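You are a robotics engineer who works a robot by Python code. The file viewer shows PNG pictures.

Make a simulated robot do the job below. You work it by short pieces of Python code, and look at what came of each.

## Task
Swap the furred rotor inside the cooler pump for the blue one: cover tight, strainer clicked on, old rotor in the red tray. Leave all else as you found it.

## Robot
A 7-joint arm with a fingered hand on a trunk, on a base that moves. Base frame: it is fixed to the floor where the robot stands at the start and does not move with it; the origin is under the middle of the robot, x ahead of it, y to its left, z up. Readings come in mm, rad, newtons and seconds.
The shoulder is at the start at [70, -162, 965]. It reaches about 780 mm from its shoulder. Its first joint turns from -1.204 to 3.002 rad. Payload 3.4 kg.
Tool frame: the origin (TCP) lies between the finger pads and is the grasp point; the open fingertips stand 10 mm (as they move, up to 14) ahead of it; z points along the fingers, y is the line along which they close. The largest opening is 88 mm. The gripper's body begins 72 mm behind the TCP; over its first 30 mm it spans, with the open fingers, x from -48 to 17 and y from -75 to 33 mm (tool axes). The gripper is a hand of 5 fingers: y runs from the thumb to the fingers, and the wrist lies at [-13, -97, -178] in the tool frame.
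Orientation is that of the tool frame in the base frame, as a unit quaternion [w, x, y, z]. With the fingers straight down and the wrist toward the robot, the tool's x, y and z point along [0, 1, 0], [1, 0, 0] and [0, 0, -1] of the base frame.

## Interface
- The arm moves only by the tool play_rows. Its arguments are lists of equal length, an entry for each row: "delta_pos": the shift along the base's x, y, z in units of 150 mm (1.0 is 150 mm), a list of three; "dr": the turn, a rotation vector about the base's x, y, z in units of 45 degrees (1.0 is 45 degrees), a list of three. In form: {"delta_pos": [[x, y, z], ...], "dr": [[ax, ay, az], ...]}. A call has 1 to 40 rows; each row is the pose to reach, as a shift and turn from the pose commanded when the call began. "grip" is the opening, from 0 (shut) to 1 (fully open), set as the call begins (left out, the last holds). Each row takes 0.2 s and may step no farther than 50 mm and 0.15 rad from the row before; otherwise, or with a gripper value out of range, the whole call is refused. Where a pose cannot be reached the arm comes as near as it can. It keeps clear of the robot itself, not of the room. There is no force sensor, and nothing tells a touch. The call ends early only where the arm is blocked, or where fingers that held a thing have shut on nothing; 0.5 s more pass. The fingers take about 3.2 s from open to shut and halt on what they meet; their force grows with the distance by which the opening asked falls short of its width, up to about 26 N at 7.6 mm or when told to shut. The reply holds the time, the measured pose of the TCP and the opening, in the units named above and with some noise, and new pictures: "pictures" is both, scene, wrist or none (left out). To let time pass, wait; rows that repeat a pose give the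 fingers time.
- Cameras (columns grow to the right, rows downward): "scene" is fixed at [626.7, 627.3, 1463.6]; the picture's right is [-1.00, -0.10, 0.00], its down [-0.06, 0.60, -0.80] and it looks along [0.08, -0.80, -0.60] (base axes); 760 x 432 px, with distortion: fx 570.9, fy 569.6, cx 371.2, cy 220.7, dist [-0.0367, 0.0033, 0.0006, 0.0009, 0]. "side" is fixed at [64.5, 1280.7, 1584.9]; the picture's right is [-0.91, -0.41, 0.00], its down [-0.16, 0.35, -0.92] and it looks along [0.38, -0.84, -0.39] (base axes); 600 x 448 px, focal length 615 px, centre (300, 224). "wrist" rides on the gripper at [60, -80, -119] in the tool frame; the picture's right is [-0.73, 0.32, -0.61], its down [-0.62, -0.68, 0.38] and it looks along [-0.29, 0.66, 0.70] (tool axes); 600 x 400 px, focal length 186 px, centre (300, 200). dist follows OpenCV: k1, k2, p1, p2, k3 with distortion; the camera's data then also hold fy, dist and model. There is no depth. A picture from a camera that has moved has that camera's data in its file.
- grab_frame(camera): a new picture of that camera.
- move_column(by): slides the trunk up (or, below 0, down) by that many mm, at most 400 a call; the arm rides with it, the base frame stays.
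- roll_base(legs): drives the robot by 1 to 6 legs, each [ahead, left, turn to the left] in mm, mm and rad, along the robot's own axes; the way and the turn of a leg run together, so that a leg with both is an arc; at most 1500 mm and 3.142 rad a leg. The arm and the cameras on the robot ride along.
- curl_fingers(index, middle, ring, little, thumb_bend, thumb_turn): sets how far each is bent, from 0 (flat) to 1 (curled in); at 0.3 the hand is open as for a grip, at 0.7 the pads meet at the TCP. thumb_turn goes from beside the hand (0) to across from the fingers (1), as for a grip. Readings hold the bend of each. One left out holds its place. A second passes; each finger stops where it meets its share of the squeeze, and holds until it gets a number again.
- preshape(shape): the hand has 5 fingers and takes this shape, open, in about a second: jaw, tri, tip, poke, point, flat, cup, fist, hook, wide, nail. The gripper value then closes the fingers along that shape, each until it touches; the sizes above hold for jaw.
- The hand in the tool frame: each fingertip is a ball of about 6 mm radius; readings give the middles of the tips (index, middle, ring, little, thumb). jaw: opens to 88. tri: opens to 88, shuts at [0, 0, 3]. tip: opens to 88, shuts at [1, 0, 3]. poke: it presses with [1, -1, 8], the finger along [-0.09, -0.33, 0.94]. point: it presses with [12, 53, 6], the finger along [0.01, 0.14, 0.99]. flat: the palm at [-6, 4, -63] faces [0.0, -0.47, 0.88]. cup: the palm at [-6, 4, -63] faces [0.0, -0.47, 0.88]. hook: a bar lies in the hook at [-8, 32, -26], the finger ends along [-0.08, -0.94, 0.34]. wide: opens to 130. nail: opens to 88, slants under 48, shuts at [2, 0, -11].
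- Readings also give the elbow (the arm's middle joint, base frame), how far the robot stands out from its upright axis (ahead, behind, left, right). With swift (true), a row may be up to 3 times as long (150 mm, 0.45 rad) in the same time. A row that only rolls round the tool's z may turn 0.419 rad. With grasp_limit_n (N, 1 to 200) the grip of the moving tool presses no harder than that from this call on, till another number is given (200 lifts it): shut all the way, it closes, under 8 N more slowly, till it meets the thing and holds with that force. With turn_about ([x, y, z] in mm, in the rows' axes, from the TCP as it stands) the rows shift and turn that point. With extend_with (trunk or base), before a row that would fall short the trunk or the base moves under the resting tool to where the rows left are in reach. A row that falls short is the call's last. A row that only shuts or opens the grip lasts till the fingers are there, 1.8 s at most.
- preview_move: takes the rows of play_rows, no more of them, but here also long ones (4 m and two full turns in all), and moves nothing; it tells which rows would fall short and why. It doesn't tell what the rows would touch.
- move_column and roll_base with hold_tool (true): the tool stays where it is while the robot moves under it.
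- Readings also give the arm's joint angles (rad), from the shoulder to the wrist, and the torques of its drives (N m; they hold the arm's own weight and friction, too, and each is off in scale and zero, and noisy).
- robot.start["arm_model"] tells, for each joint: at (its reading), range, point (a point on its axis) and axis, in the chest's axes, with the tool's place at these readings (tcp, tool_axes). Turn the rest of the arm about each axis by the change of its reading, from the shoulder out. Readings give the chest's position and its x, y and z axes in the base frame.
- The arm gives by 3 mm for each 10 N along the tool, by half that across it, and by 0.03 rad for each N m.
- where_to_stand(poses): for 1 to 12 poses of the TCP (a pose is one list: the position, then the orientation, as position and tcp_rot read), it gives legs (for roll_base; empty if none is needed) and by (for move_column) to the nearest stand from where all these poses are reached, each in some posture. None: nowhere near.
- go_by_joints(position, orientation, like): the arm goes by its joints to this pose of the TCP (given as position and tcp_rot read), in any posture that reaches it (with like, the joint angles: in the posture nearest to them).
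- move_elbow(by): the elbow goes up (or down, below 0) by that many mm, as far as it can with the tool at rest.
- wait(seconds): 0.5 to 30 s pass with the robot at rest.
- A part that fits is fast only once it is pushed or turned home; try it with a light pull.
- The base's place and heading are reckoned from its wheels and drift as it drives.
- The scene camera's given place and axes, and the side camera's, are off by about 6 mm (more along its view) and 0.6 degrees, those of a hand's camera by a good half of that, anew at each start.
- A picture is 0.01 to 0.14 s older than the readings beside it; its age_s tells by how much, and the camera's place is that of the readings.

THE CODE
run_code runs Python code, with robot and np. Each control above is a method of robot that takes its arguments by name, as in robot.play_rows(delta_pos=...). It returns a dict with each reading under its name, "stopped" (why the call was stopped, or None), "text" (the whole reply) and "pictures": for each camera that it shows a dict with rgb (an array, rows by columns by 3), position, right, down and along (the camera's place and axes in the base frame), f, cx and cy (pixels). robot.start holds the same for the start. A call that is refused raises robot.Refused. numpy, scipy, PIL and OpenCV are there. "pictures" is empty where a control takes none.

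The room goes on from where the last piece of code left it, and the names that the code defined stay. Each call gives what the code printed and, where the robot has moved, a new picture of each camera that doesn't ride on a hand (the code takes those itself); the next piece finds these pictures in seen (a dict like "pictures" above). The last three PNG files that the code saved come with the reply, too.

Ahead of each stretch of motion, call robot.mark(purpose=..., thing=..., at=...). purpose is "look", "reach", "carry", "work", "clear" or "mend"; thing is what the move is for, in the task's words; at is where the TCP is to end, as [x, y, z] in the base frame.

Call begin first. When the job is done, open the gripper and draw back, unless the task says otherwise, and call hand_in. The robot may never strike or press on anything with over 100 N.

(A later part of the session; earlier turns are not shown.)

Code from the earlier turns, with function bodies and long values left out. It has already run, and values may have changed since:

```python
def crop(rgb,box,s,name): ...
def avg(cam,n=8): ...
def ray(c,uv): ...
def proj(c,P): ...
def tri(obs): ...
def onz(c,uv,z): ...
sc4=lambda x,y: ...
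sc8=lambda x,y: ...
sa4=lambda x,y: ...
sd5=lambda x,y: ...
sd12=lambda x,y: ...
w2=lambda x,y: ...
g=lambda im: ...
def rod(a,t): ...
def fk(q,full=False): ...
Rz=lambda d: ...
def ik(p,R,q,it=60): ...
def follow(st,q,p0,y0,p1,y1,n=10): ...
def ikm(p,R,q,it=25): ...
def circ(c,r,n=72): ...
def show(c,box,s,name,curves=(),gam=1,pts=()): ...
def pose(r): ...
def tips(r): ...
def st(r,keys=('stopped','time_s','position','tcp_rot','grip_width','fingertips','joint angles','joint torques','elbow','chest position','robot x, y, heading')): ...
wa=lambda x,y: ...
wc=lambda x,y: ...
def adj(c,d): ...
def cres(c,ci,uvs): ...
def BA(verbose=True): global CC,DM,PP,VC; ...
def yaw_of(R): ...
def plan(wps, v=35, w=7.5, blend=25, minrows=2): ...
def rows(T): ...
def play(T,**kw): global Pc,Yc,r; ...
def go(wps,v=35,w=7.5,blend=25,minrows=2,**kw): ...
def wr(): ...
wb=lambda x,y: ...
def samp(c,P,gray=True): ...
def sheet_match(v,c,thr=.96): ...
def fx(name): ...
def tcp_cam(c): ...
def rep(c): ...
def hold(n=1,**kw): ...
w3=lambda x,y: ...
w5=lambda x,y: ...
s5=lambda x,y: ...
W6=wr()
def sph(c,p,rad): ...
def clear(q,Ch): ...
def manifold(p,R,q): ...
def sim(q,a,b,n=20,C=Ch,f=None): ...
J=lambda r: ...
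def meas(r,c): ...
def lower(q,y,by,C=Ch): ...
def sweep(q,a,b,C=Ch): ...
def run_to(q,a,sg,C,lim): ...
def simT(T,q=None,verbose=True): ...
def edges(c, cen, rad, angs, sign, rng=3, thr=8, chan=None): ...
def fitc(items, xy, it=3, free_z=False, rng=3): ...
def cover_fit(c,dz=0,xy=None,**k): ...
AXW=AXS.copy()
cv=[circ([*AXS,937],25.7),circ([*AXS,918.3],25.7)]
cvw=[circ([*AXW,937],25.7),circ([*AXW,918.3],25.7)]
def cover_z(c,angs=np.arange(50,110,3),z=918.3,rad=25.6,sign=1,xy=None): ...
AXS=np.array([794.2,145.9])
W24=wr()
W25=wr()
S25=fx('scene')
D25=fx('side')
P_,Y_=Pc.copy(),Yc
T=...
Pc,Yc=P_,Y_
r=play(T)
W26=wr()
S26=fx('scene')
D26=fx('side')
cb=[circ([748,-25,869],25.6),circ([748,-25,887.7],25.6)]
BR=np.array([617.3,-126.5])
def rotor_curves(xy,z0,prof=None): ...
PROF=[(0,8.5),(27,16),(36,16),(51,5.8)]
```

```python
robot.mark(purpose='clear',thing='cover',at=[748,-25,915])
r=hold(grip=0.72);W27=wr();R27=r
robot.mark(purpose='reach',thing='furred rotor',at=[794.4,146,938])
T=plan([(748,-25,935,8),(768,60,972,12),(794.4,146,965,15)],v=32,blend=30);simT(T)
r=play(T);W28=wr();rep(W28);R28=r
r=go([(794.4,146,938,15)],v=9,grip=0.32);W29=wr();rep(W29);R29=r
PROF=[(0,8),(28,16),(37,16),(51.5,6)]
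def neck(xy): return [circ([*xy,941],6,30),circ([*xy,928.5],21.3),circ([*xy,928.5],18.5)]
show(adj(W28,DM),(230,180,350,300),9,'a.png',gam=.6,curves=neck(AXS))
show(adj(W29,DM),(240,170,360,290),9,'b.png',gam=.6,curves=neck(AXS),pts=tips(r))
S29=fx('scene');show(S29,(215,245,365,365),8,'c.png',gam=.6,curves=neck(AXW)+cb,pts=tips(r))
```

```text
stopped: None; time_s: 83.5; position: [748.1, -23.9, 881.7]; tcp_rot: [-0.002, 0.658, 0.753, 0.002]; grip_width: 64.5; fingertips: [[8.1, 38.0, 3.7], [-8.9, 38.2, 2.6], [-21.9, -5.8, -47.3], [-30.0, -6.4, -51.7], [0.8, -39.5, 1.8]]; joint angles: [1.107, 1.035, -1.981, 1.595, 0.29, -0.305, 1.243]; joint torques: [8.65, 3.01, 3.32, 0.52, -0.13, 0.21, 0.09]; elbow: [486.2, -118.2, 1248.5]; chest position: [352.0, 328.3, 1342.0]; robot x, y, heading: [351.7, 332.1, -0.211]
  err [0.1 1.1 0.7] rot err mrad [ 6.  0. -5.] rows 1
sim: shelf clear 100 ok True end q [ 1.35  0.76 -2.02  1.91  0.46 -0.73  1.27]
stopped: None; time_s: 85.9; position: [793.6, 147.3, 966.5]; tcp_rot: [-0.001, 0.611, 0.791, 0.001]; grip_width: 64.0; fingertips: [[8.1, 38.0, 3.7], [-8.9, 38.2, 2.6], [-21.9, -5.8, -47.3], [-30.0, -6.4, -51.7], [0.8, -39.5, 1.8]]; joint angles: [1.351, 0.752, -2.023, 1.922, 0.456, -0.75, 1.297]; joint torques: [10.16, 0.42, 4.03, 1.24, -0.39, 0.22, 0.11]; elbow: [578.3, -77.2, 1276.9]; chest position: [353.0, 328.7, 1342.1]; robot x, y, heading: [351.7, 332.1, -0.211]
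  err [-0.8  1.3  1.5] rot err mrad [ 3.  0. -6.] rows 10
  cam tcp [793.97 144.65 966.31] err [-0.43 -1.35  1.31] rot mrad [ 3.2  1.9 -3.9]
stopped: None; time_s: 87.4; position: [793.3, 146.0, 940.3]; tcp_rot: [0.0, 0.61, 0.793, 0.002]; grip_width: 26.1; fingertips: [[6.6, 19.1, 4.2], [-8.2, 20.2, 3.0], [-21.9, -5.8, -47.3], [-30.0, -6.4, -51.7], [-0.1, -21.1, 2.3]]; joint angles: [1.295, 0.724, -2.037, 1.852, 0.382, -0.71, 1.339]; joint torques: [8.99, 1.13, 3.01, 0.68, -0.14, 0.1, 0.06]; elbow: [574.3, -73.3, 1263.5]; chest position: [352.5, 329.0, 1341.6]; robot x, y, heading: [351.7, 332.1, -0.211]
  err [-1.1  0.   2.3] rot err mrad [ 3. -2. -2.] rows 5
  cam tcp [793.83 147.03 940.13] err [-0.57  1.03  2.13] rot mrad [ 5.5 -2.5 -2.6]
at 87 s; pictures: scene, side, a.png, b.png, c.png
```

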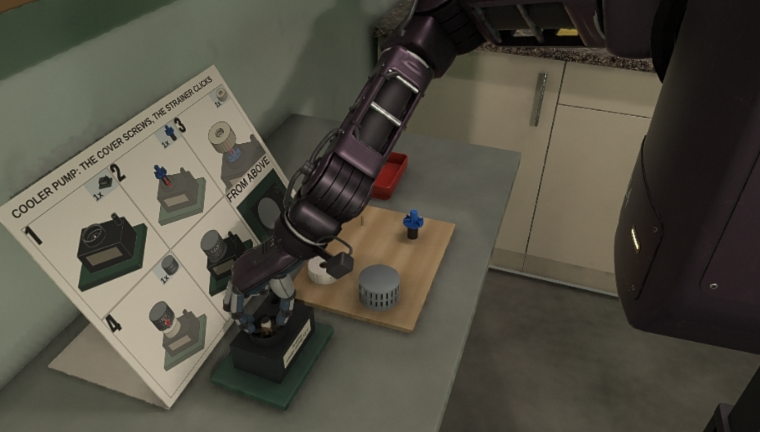

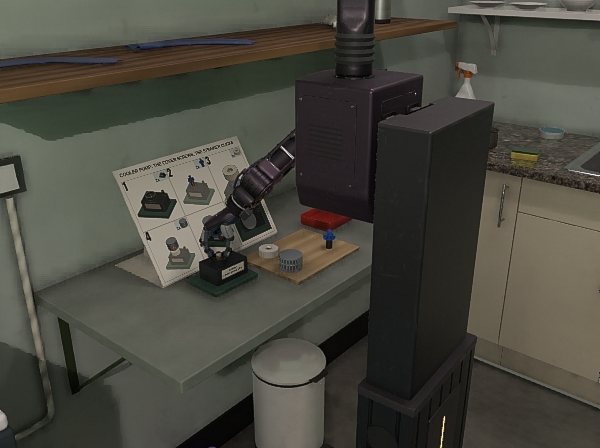

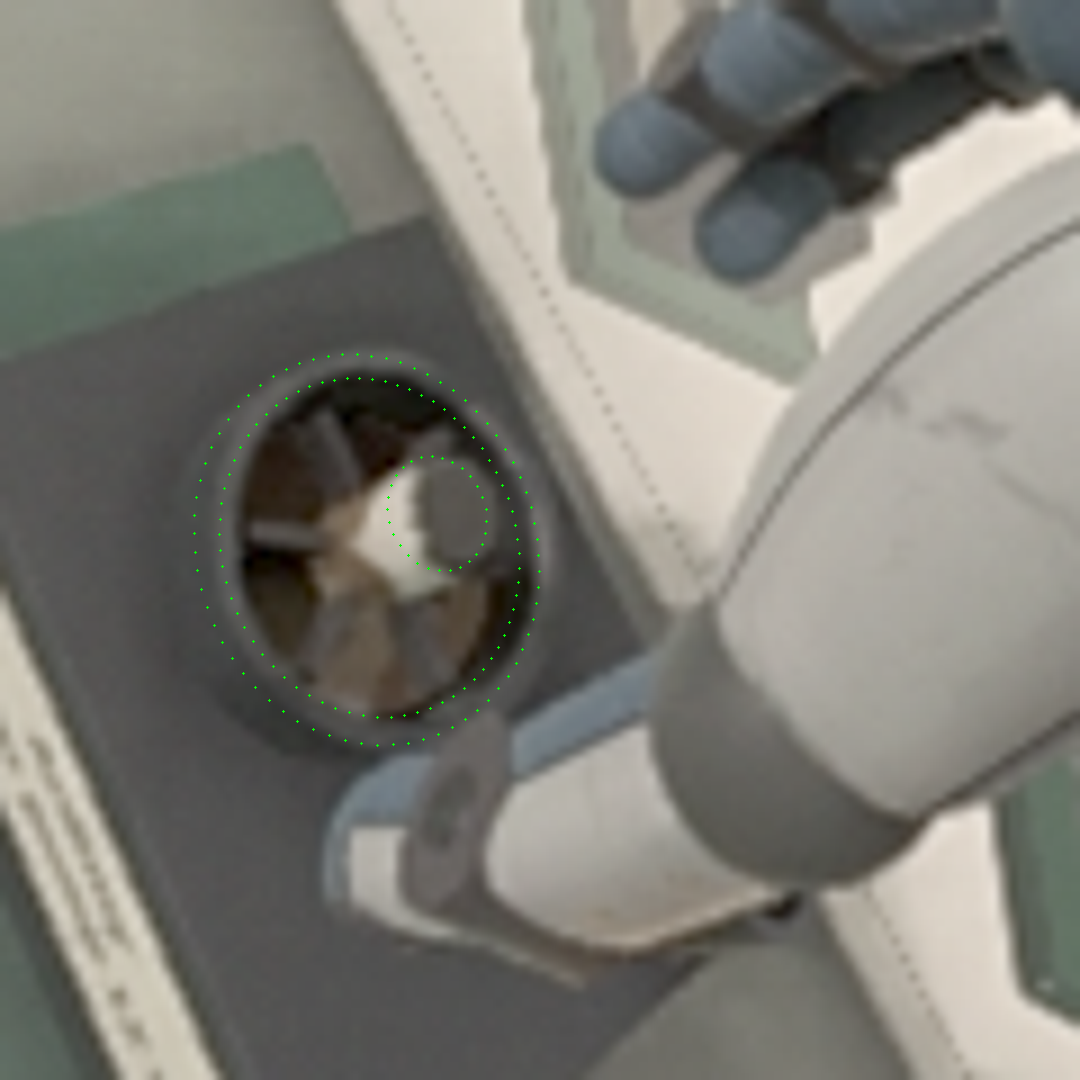

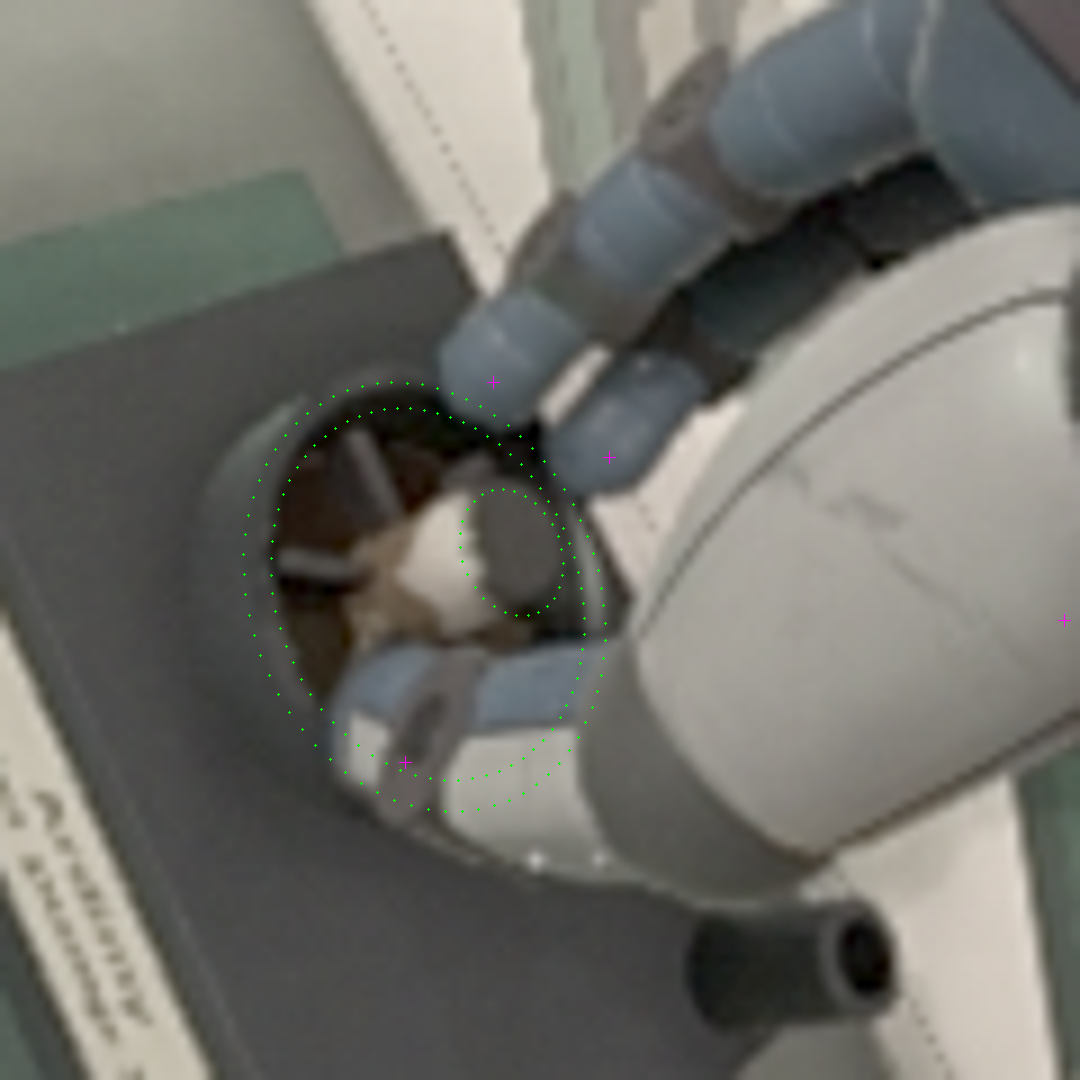

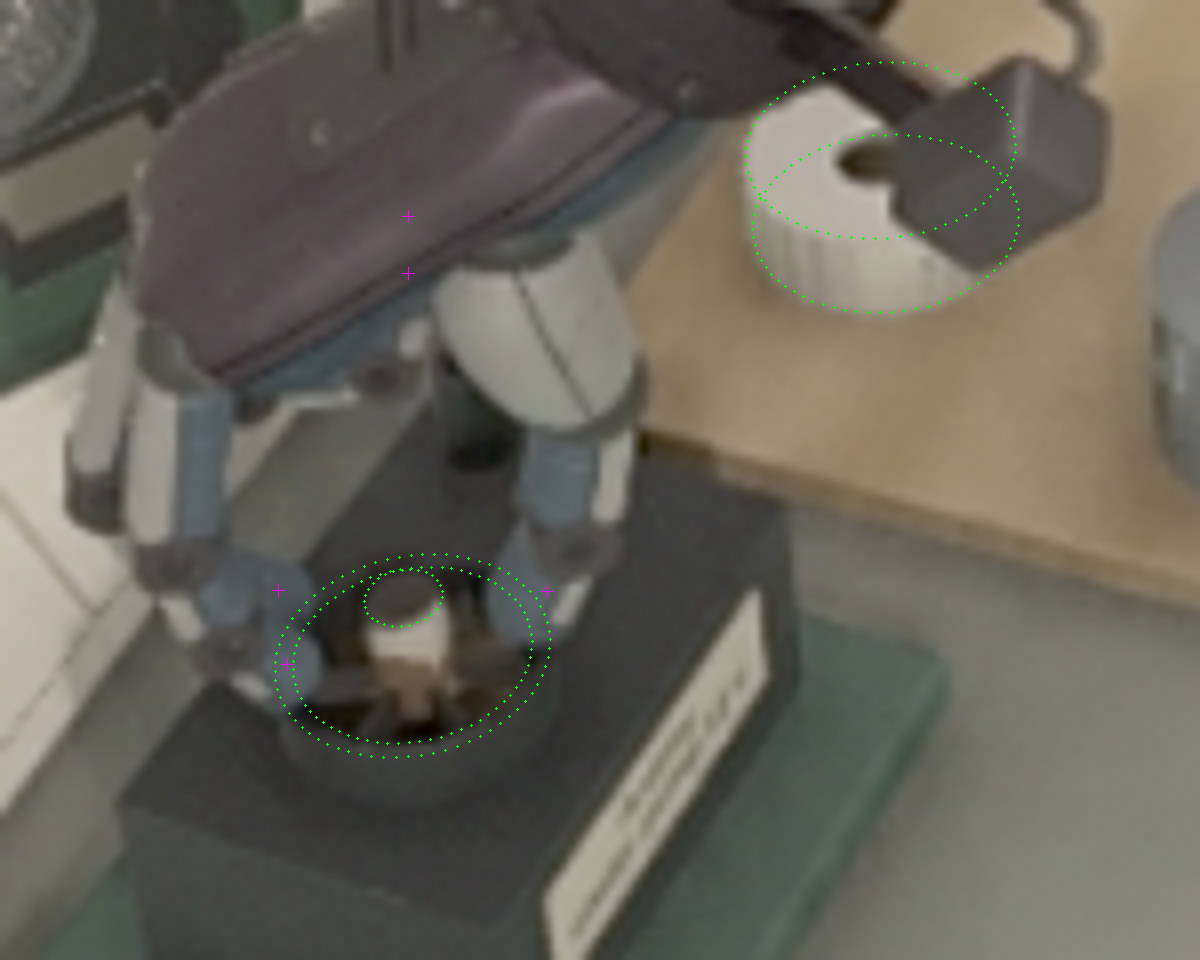

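```python
r=hold(grip=0,grasp_limit_n=14);W30=wr();rep(W30);R30=r
show(adj(W30,DM),(240,170,360,290),9,'b.png',gam=.6,curves=neck(AXS),pts=tips(r))
S30=fx('scene');show(S30,(225,285,305,365),13,'c.png',gam=.6,curves=neck(AXW),pts=tips(r))
D30=fx('side');show(D30,(195,230,245,280),20,'a.png',gam=.6,curves=neck(AXW),pts=tips(r))
```

```text
stopped: None; time_s: 89.1; position: [791.6, 145.8, 937.8]; tcp_rot: [0.0, 0.611, 0.792, 0.001]; grip_width: 6.1; fingertips: [[7.9, 4.0, 2.6], [-7.3, 8.4, 0.8], [-20.6, -6.3, -50.8], [-29.7, -6.9, -56.3], [-2.3, -7.8, 2.5]]; joint angles: [1.292, 0.723, -2.037, 1.852, 0.382, -0.71, 1.339]; joint torques: [12.29, 0.72, 4.66, 0.48, -0.58, 0.03, 0.09]; elbow: [580.1, -72.5, 1262.3]; chest position: [352.5, 329.8, 1341.6]; robot x, y, heading: [351.7, 332.1, -0.211]
  err [-2.8 -0.2 -0.2] rot err mrad [ 2. -1. -5.] rows 1
  cam tcp [791.61 146.04 938.26] err [-2.79  0.04  0.26] rot mrad [ 4.   1.  -2.8]
at 89 s; pictures: scene, side, b.png, c.png, a.png
```

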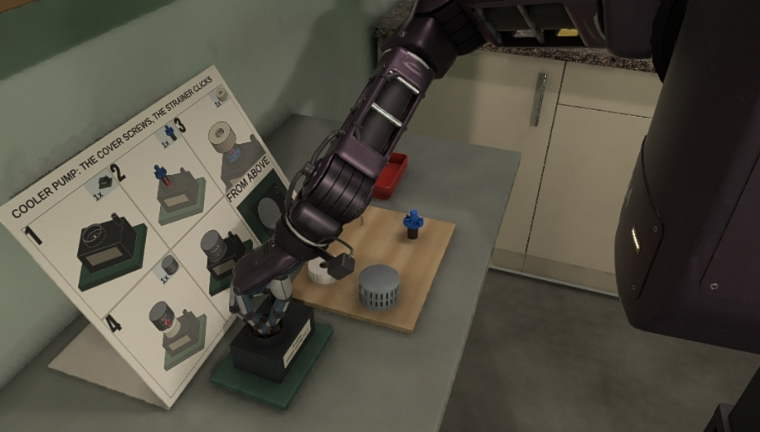

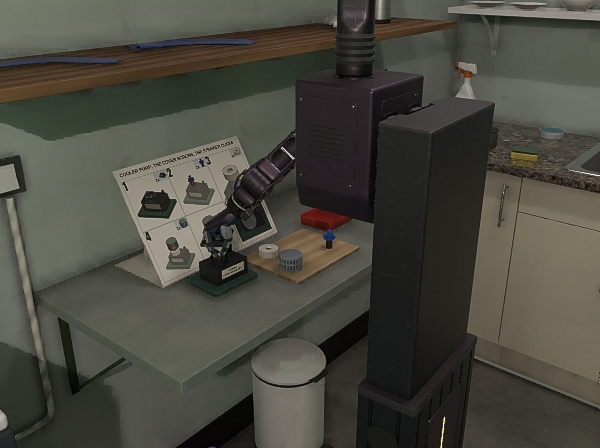

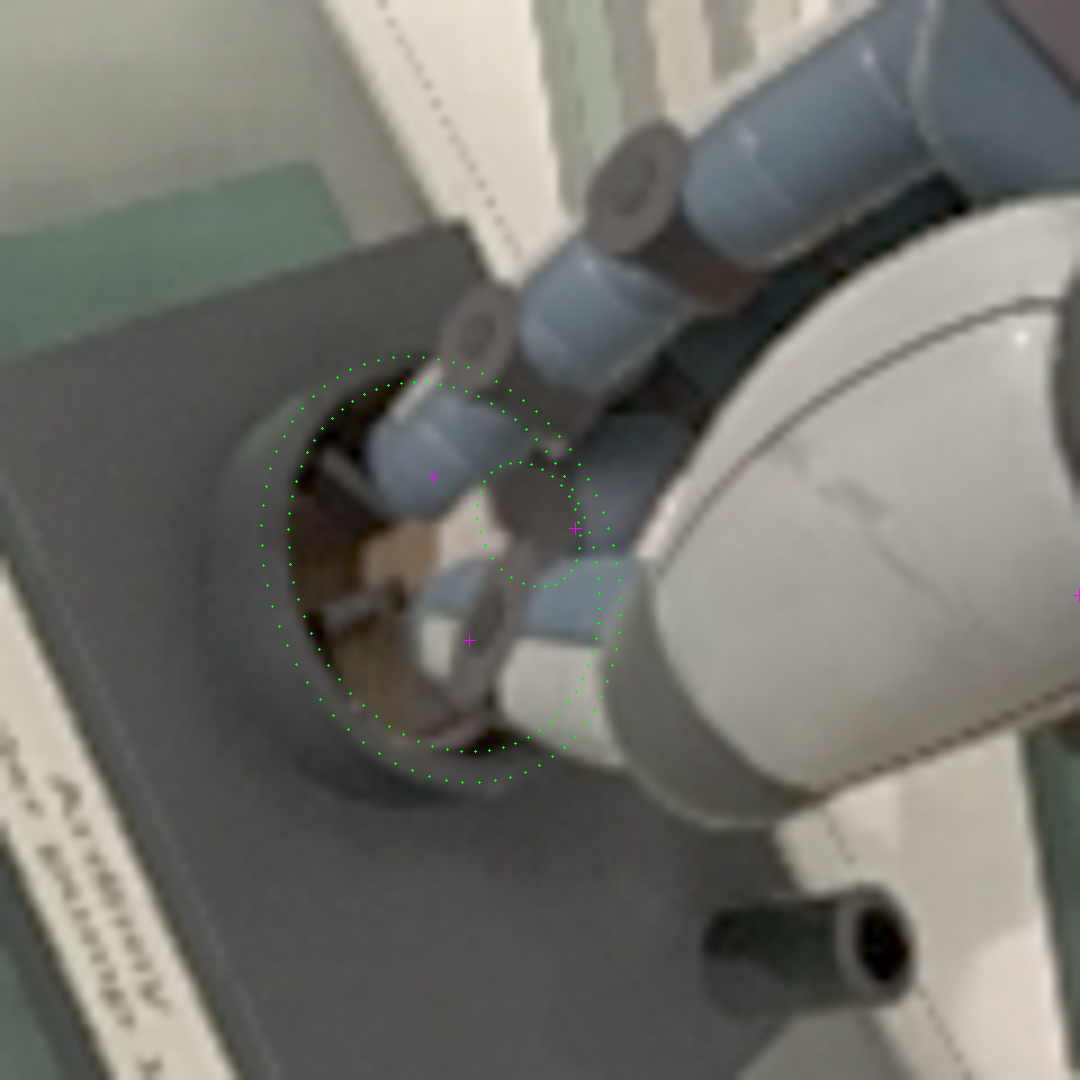

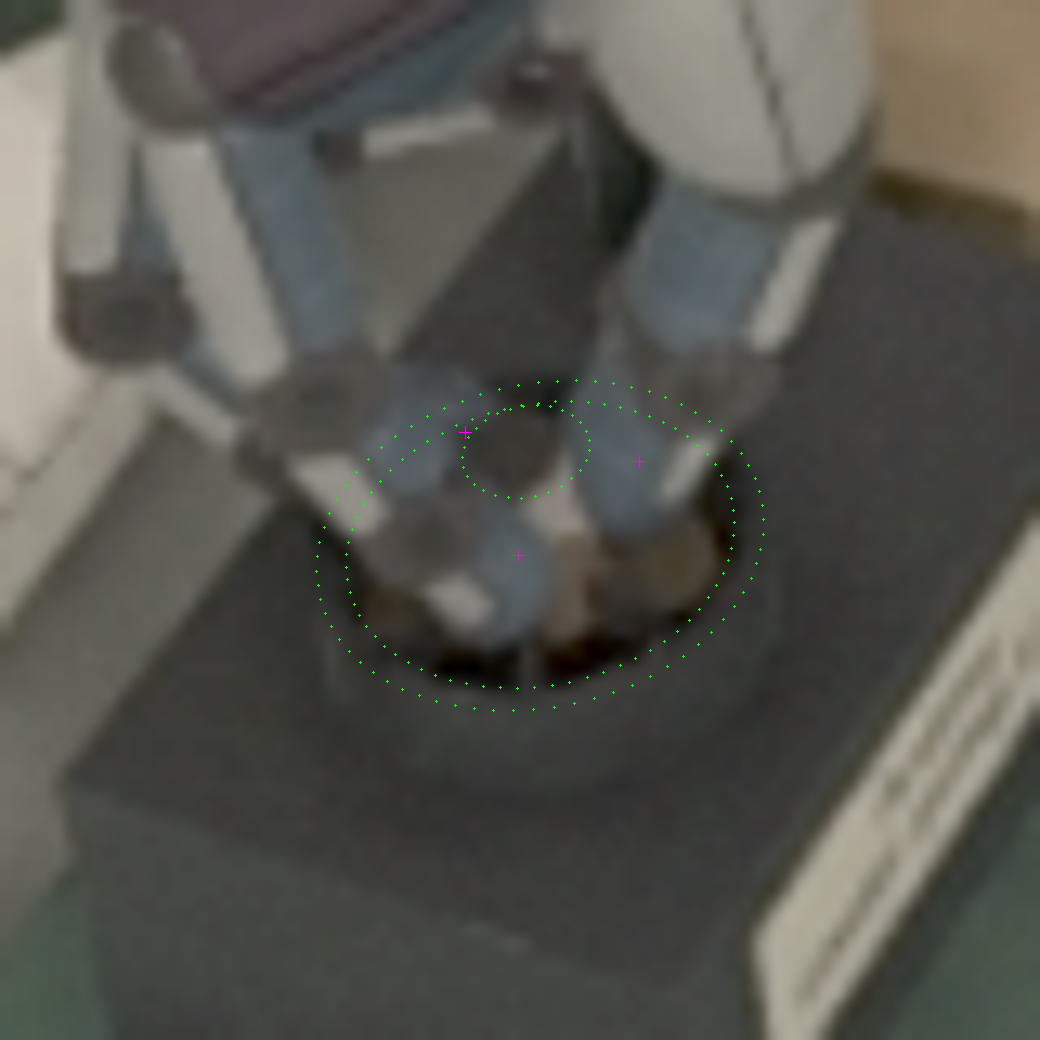

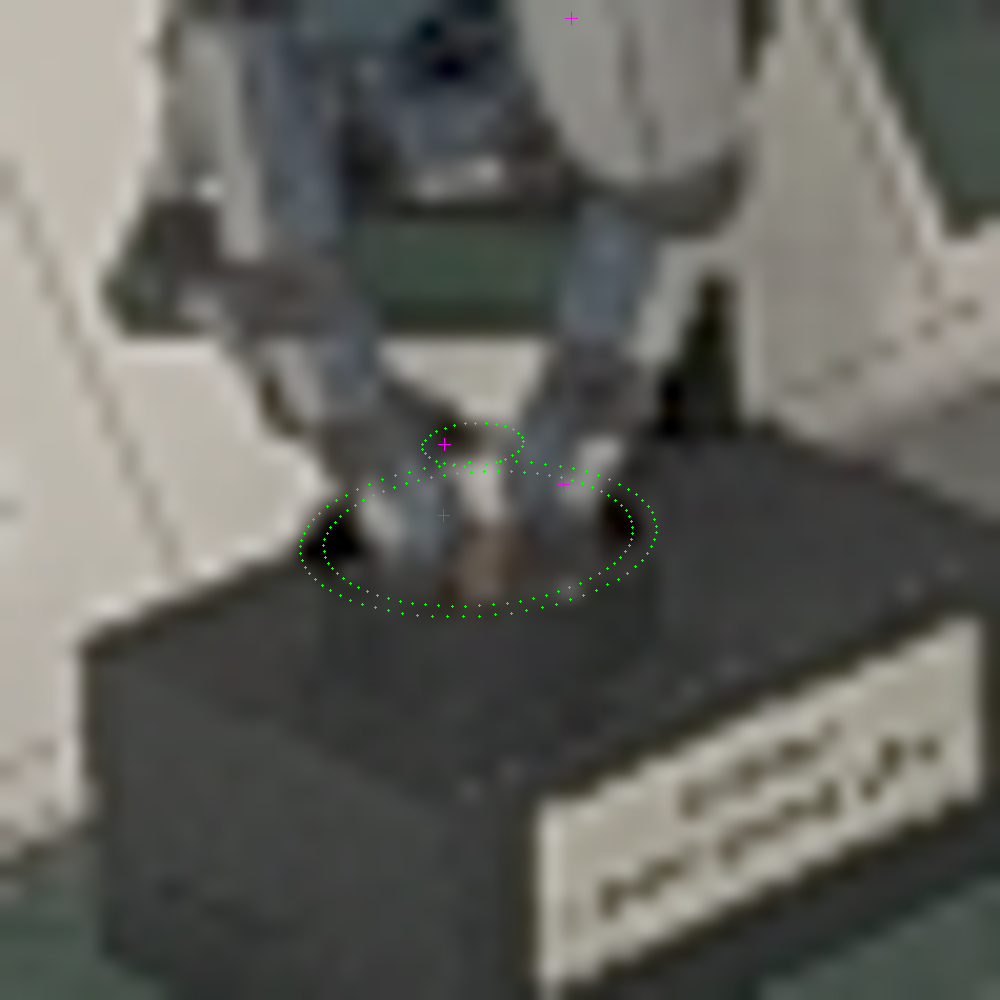

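```python
robot.mark(purpose='work',thing='furred rotor',at=[792.4,145.6,990])
r=play([(792.4,145.6,938+d,15) for d in (0.5,3,7,13,20,28,37,46,52)]);W31=wr();rep(W31);R31=r
rc=rotor_curves(AXW,889.5+52)
show(adj(W31,DM),(220,180,340,300),9,'b.png',gam=.6,curves=rotor_curves(AXS,889.5+52))
S31=fx('scene');show(S31,(225,260,305,350),12,'c.png',gam=.6,curves=rc)
D31=fx('side');show(D31,(195,215,245,270),20,'a.png',gam=.6,curves=rc)
```

```text
stopped: None; time_s: 91.4; position: [791.9, 146.1, 989.5]; tcp_rot: [0.0, 0.611, 0.792, 0.001]; grip_width: 0.0; fingertips: [[6.4, -2.5, 2.5], [-7.8, 7.2, 2.1], [-20.8, -3.6, -54.6], [-31.2, -5.8, -58.4], [-1.1, 4.5, -0.6]]; joint angles: [1.415, 0.777, -2.026, 1.984, 0.513, -0.78, 1.276]; joint torques: [10.64, 0.41, 3.93, 1.01, -0.35, 0.11, 0.09]; elbow: [573.8, -84.2, 1293.6]; chest position: [353.6, 329.5, 1341.3]; robot x, y, heading: [351.7, 332.1, -0.211]
  err [-0.5  0.5 -0.5] rot err mrad [ 2. -1. -5.] rows 9
  cam tcp [791.66 145.08 989.36] err [-0.74 -0.52 -0.64] rot mrad [ 3.9 -0.1 -2.2]
at 91 s; pictures: scene, side, b.png, c.png, a.png
```

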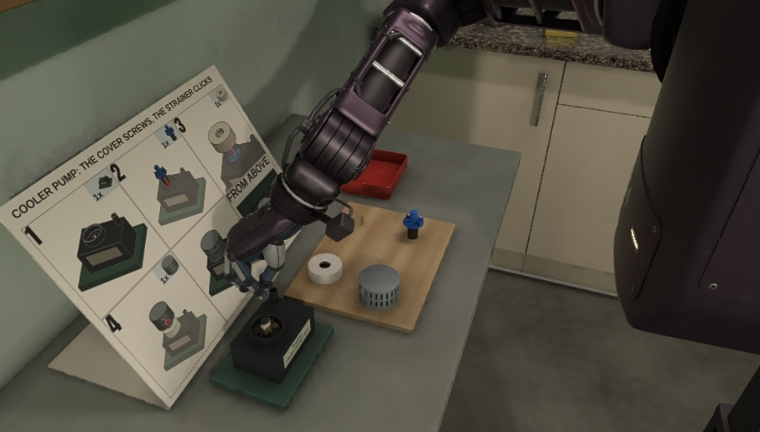

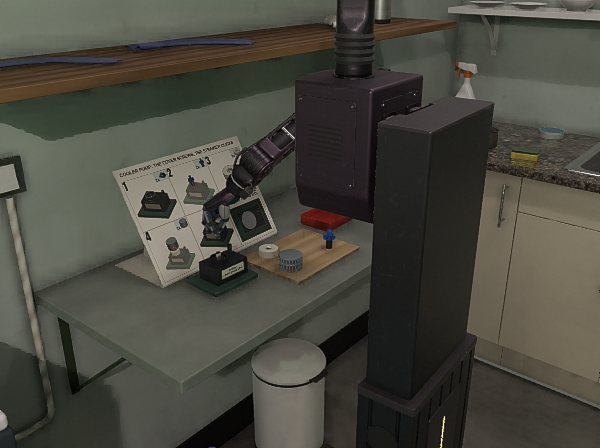

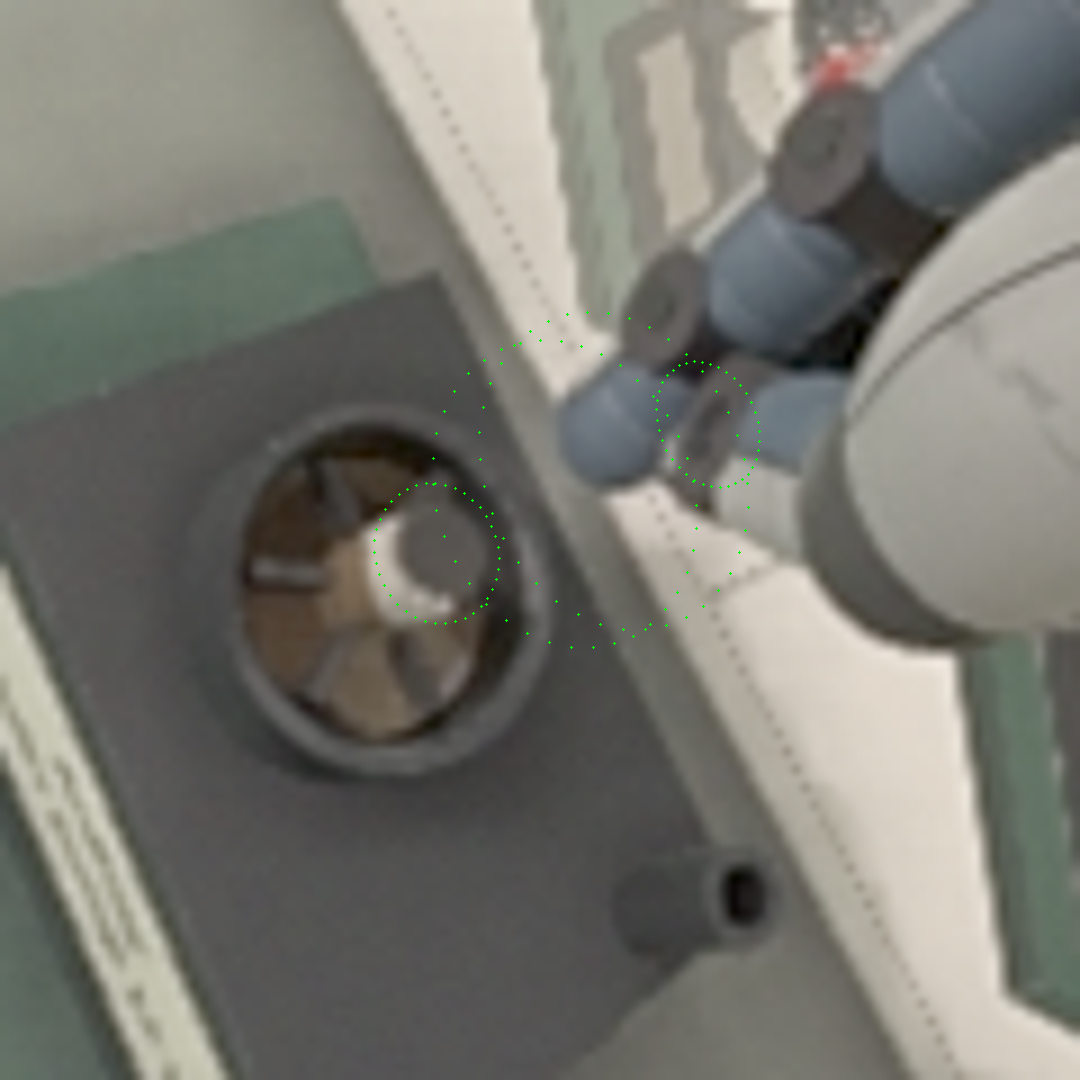

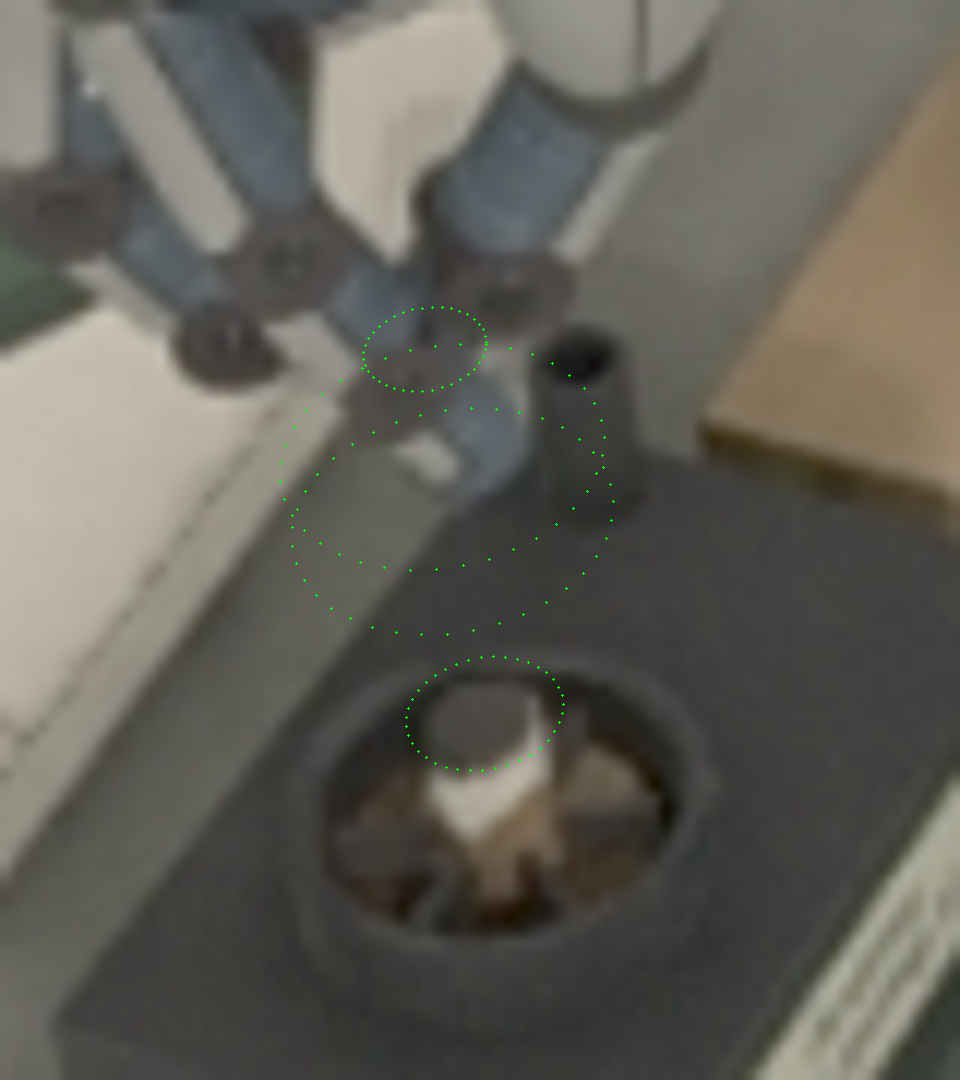

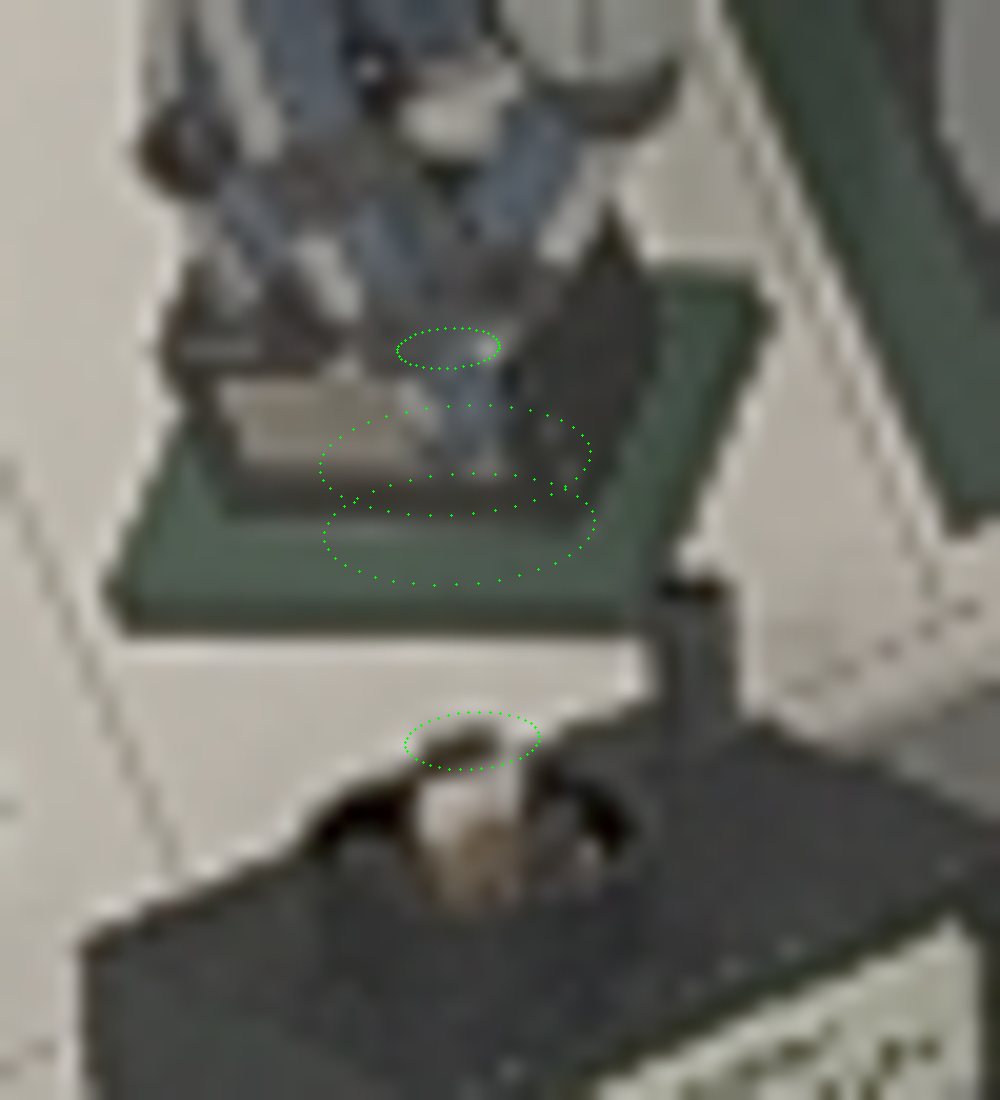

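```python
robot.mark(purpose='mend',thing='furred rotor',at=[794,145.8,937])
r=go([(794.1,145.8,940,15)],v=14,grip=0.26,grasp_limit_n=200);W32=wr();rep(W32)
r=play([(794.1,145.8,z,15) for z in (939.8,939.3,938.3,937.3,937,937)],grip=0.03);W33=wr();rep(W33);R33=r;print(r['bend'])
show(adj(W32,DM),(240,170,360,290),9,'a.png',gam=.6,curves=neck(AXS))
show(adj(W33,DM),(240,170,360,290),9,'b.png',gam=.6,curves=neck(AXS),pts=tips(r))
S33=fx('scene');show(S33,(225,285,305,365),13,'c.png',gam=.6,curves=neck(AXW),pts=tips(r))
```

```text
stopped: None; time_s: 93.1; position: [794.6, 147.1, 941.4]; tcp_rot: [0.0, 0.611, 0.792, 0.001]; grip_width: 22.7; fingertips: [[6.7, 16.3, 3.7], [-8.7, 18.2, 4.1], [-20.6, -6.4, -45.8], [-30.8, -6.4, -52.3], [0.5, -17.7, 1.8]]; joint angles: [1.286, 0.726, -2.021, 1.854, 0.391, -0.717, 1.325]; joint torques: [10.04, 0.33, 3.89, 1.24, -0.37, 0.09, 0.1]; elbow: [577.2, -74.0, 1261.8]; chest position: [352.3, 329.2, 1341.8]; robot x, y, heading: [351.7, 332.1, -0.211]
  err [0.5 1.3 1.4] rot err mrad [ 2. -1. -5.] rows 6
  cam tcp [794.05 146.54 939.61] err [-0.05  0.74 -0.39] rot mrad [ 4.9  1.2 -4. ]
stopped: None; time_s: 95.2; position: [793.1, 147.1, 939.3]; tcp_rot: [0.0, 0.611, 0.792, 0.002]; grip_width: 4.2; fingertips: [[7.2, 5.3, 3.5], [-7.8, 7.2, 2.9], [-21.4, -4.6, -54.2], [-30.9, -5.5, -59.1], [-0.2, -9.4, 1.7]]; joint angles: [1.281, 0.724, -2.019, 1.85, 0.386, -0.714, 1.325]; joint torques: [9.27, 0.52, 2.52, 0.32, -0.14, 0.03, 0.05]; elbow: [580.6, -69.3, 1258.8]; chest position: [352.3, 329.3, 1341.1]; robot x, y, heading: [351.7, 332.1, -0.211]
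  err [-1.   1.3  2.3] rot err mrad [ 3. -2. -5.] rows 6
  cam tcp [792.54 147.51 939.65] err [-1.56  1.71  2.65] rot mrad [ 3.4 -1.9 -3.4]
[0.69, 0.7, 1.0, 1.0, 0.67, 1.0]
at 95 s; pictures: scene, side, a.png, b.png, c.png
```

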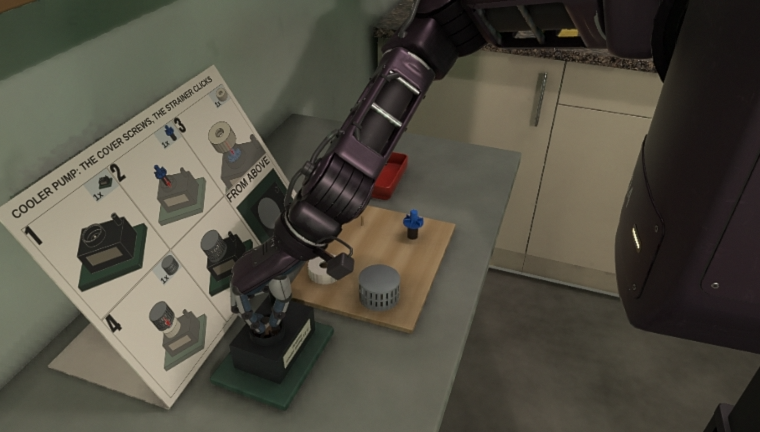

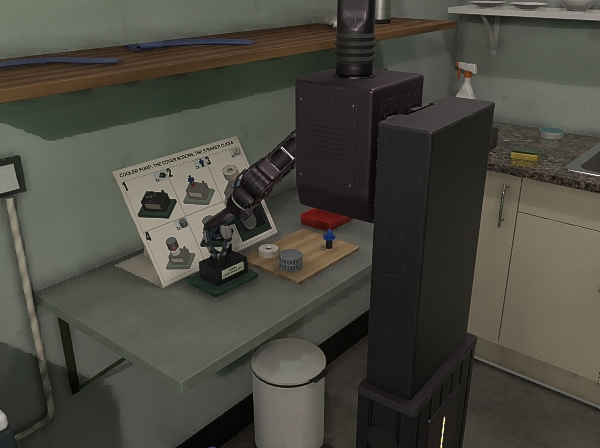

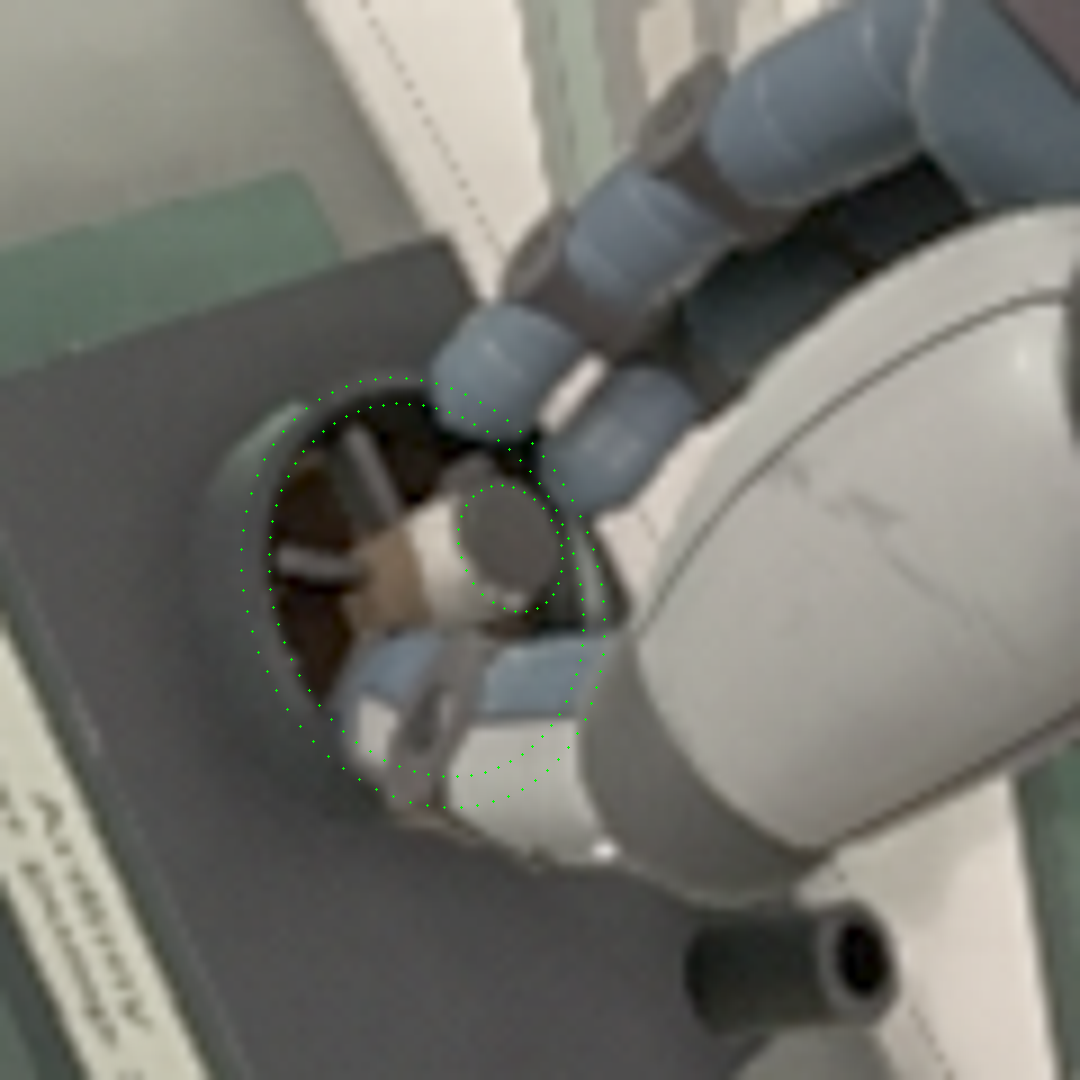

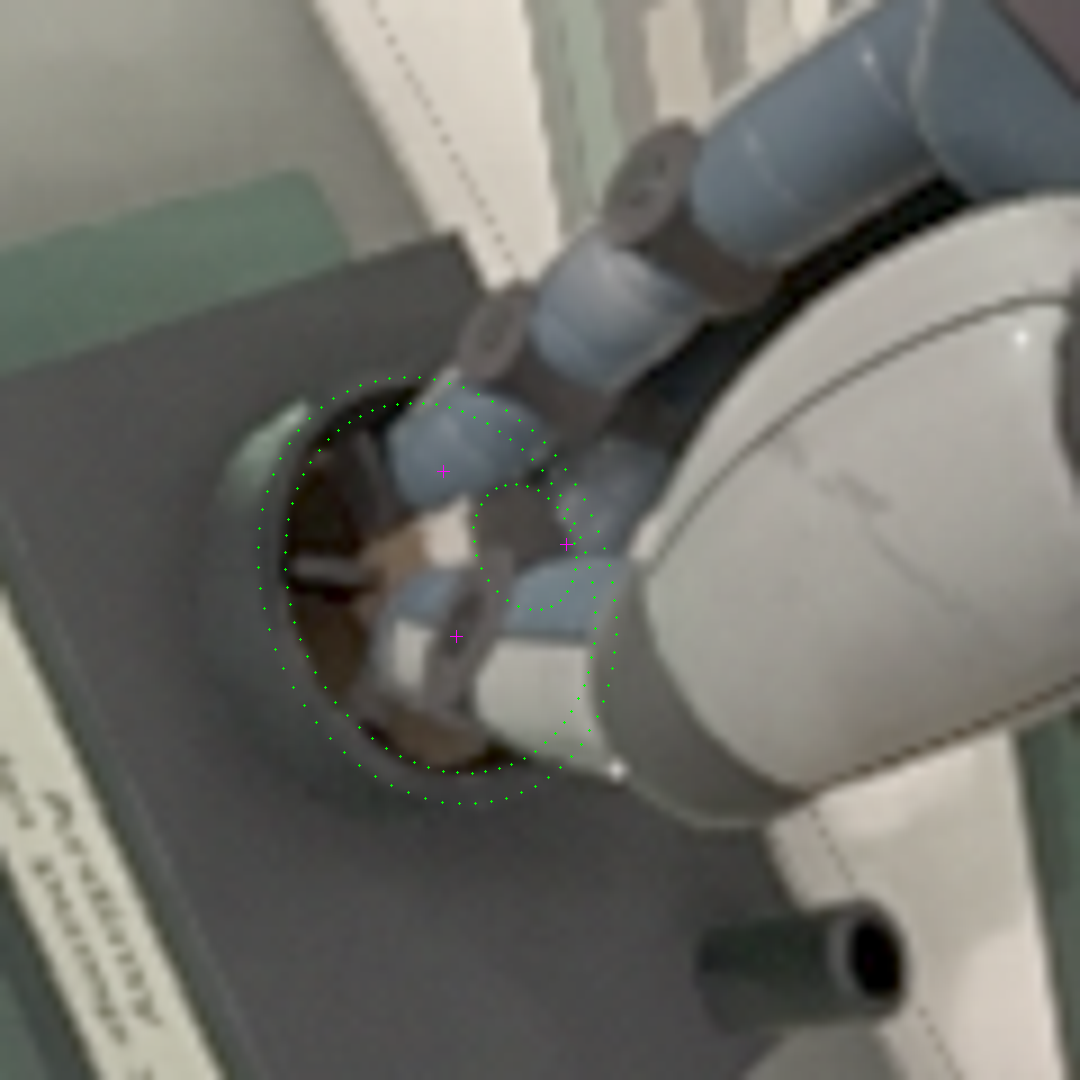

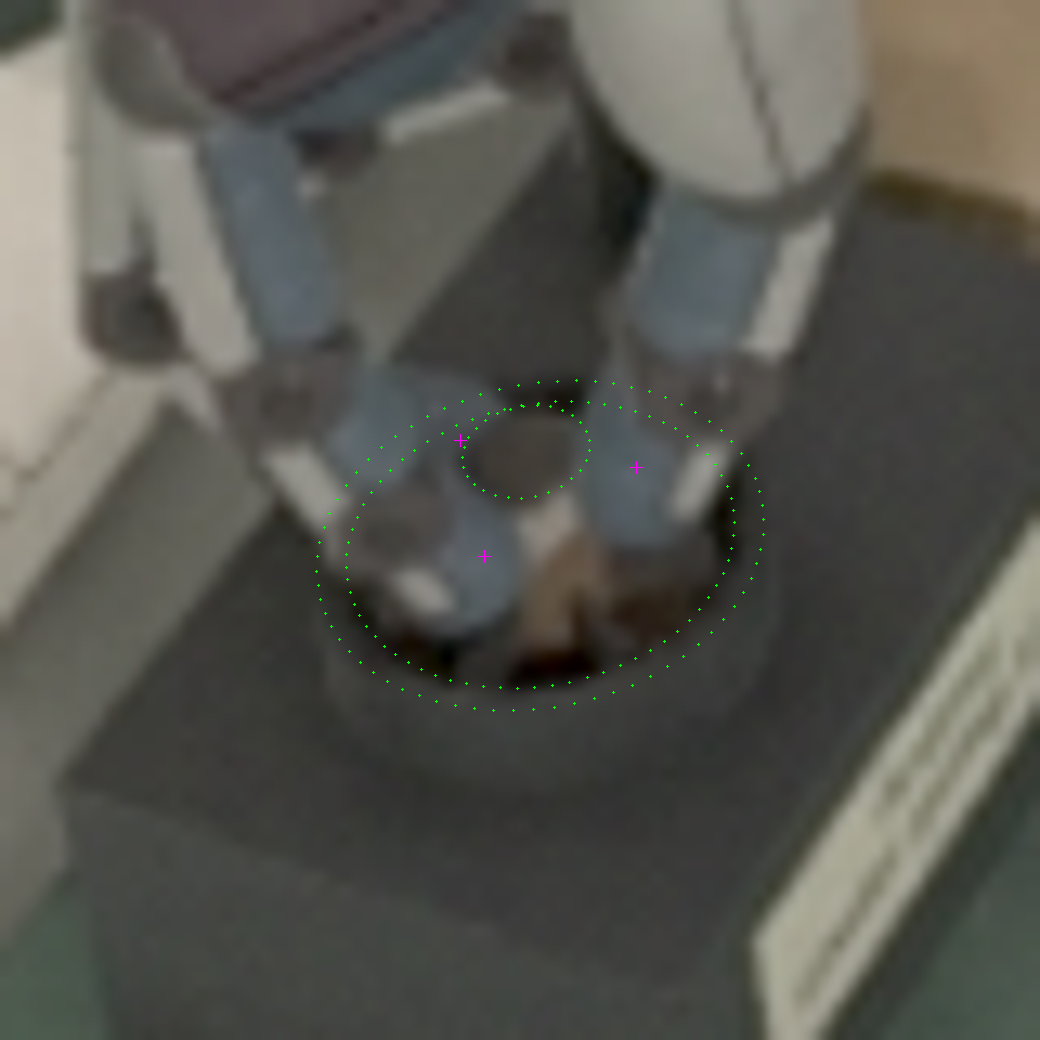

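```python
robot.mark(purpose='work',thing='furred rotor',at=[793.3,146,990])
r=play([(793.3,146,z,15) for z in (939.5,942,945,948,951)]);W34=wr();rep(W34);R34=r
show(adj(W34,DM),(240,170,360,290),9,'b.png',gam=.6,curves=neck(AXS),pts=tips(r))
S34=fx('scene');show(S34,(225,285,305,365),13,'c.png',gam=.6,curves=neck(AXW),pts=tips(r))
```

```text
stopped: None; time_s: 96.7; position: [794.0, 145.8, 951.2]; tcp_rot: [0.0, 0.611, 0.792, 0.001]; grip_width: 5.1; fingertips: [[7.9, 7.6, 3.1], [-7.3, 8.1, 2.6], [-20.4, -5.0, -52.9], [-30.3, -5.5, -58.0], [-0.2, -9.4, 1.7]]; joint angles: [1.311, 0.74, -2.019, 1.883, 0.421, -0.731, 1.307]; joint torques: [10.88, 0.56, 4.05, 0.88, -0.34, 0.21, 0.05]; elbow: [578.8, -74.6, 1270.8]; chest position: [353.1, 330.1, 1342.9]; robot x, y, heading: [351.7, 332.1, -0.211]
  err [ 0.7 -0.2  0.2] rot err mrad [ 2. -1. -5.] rows 5
  cam tcp [795.09 146.33 951.64] err [1.79 0.33 0.64] rot mrad [ 3.   0.5 -4.9]
at 97 s; pictures: scene, side, b.png, c.png
```

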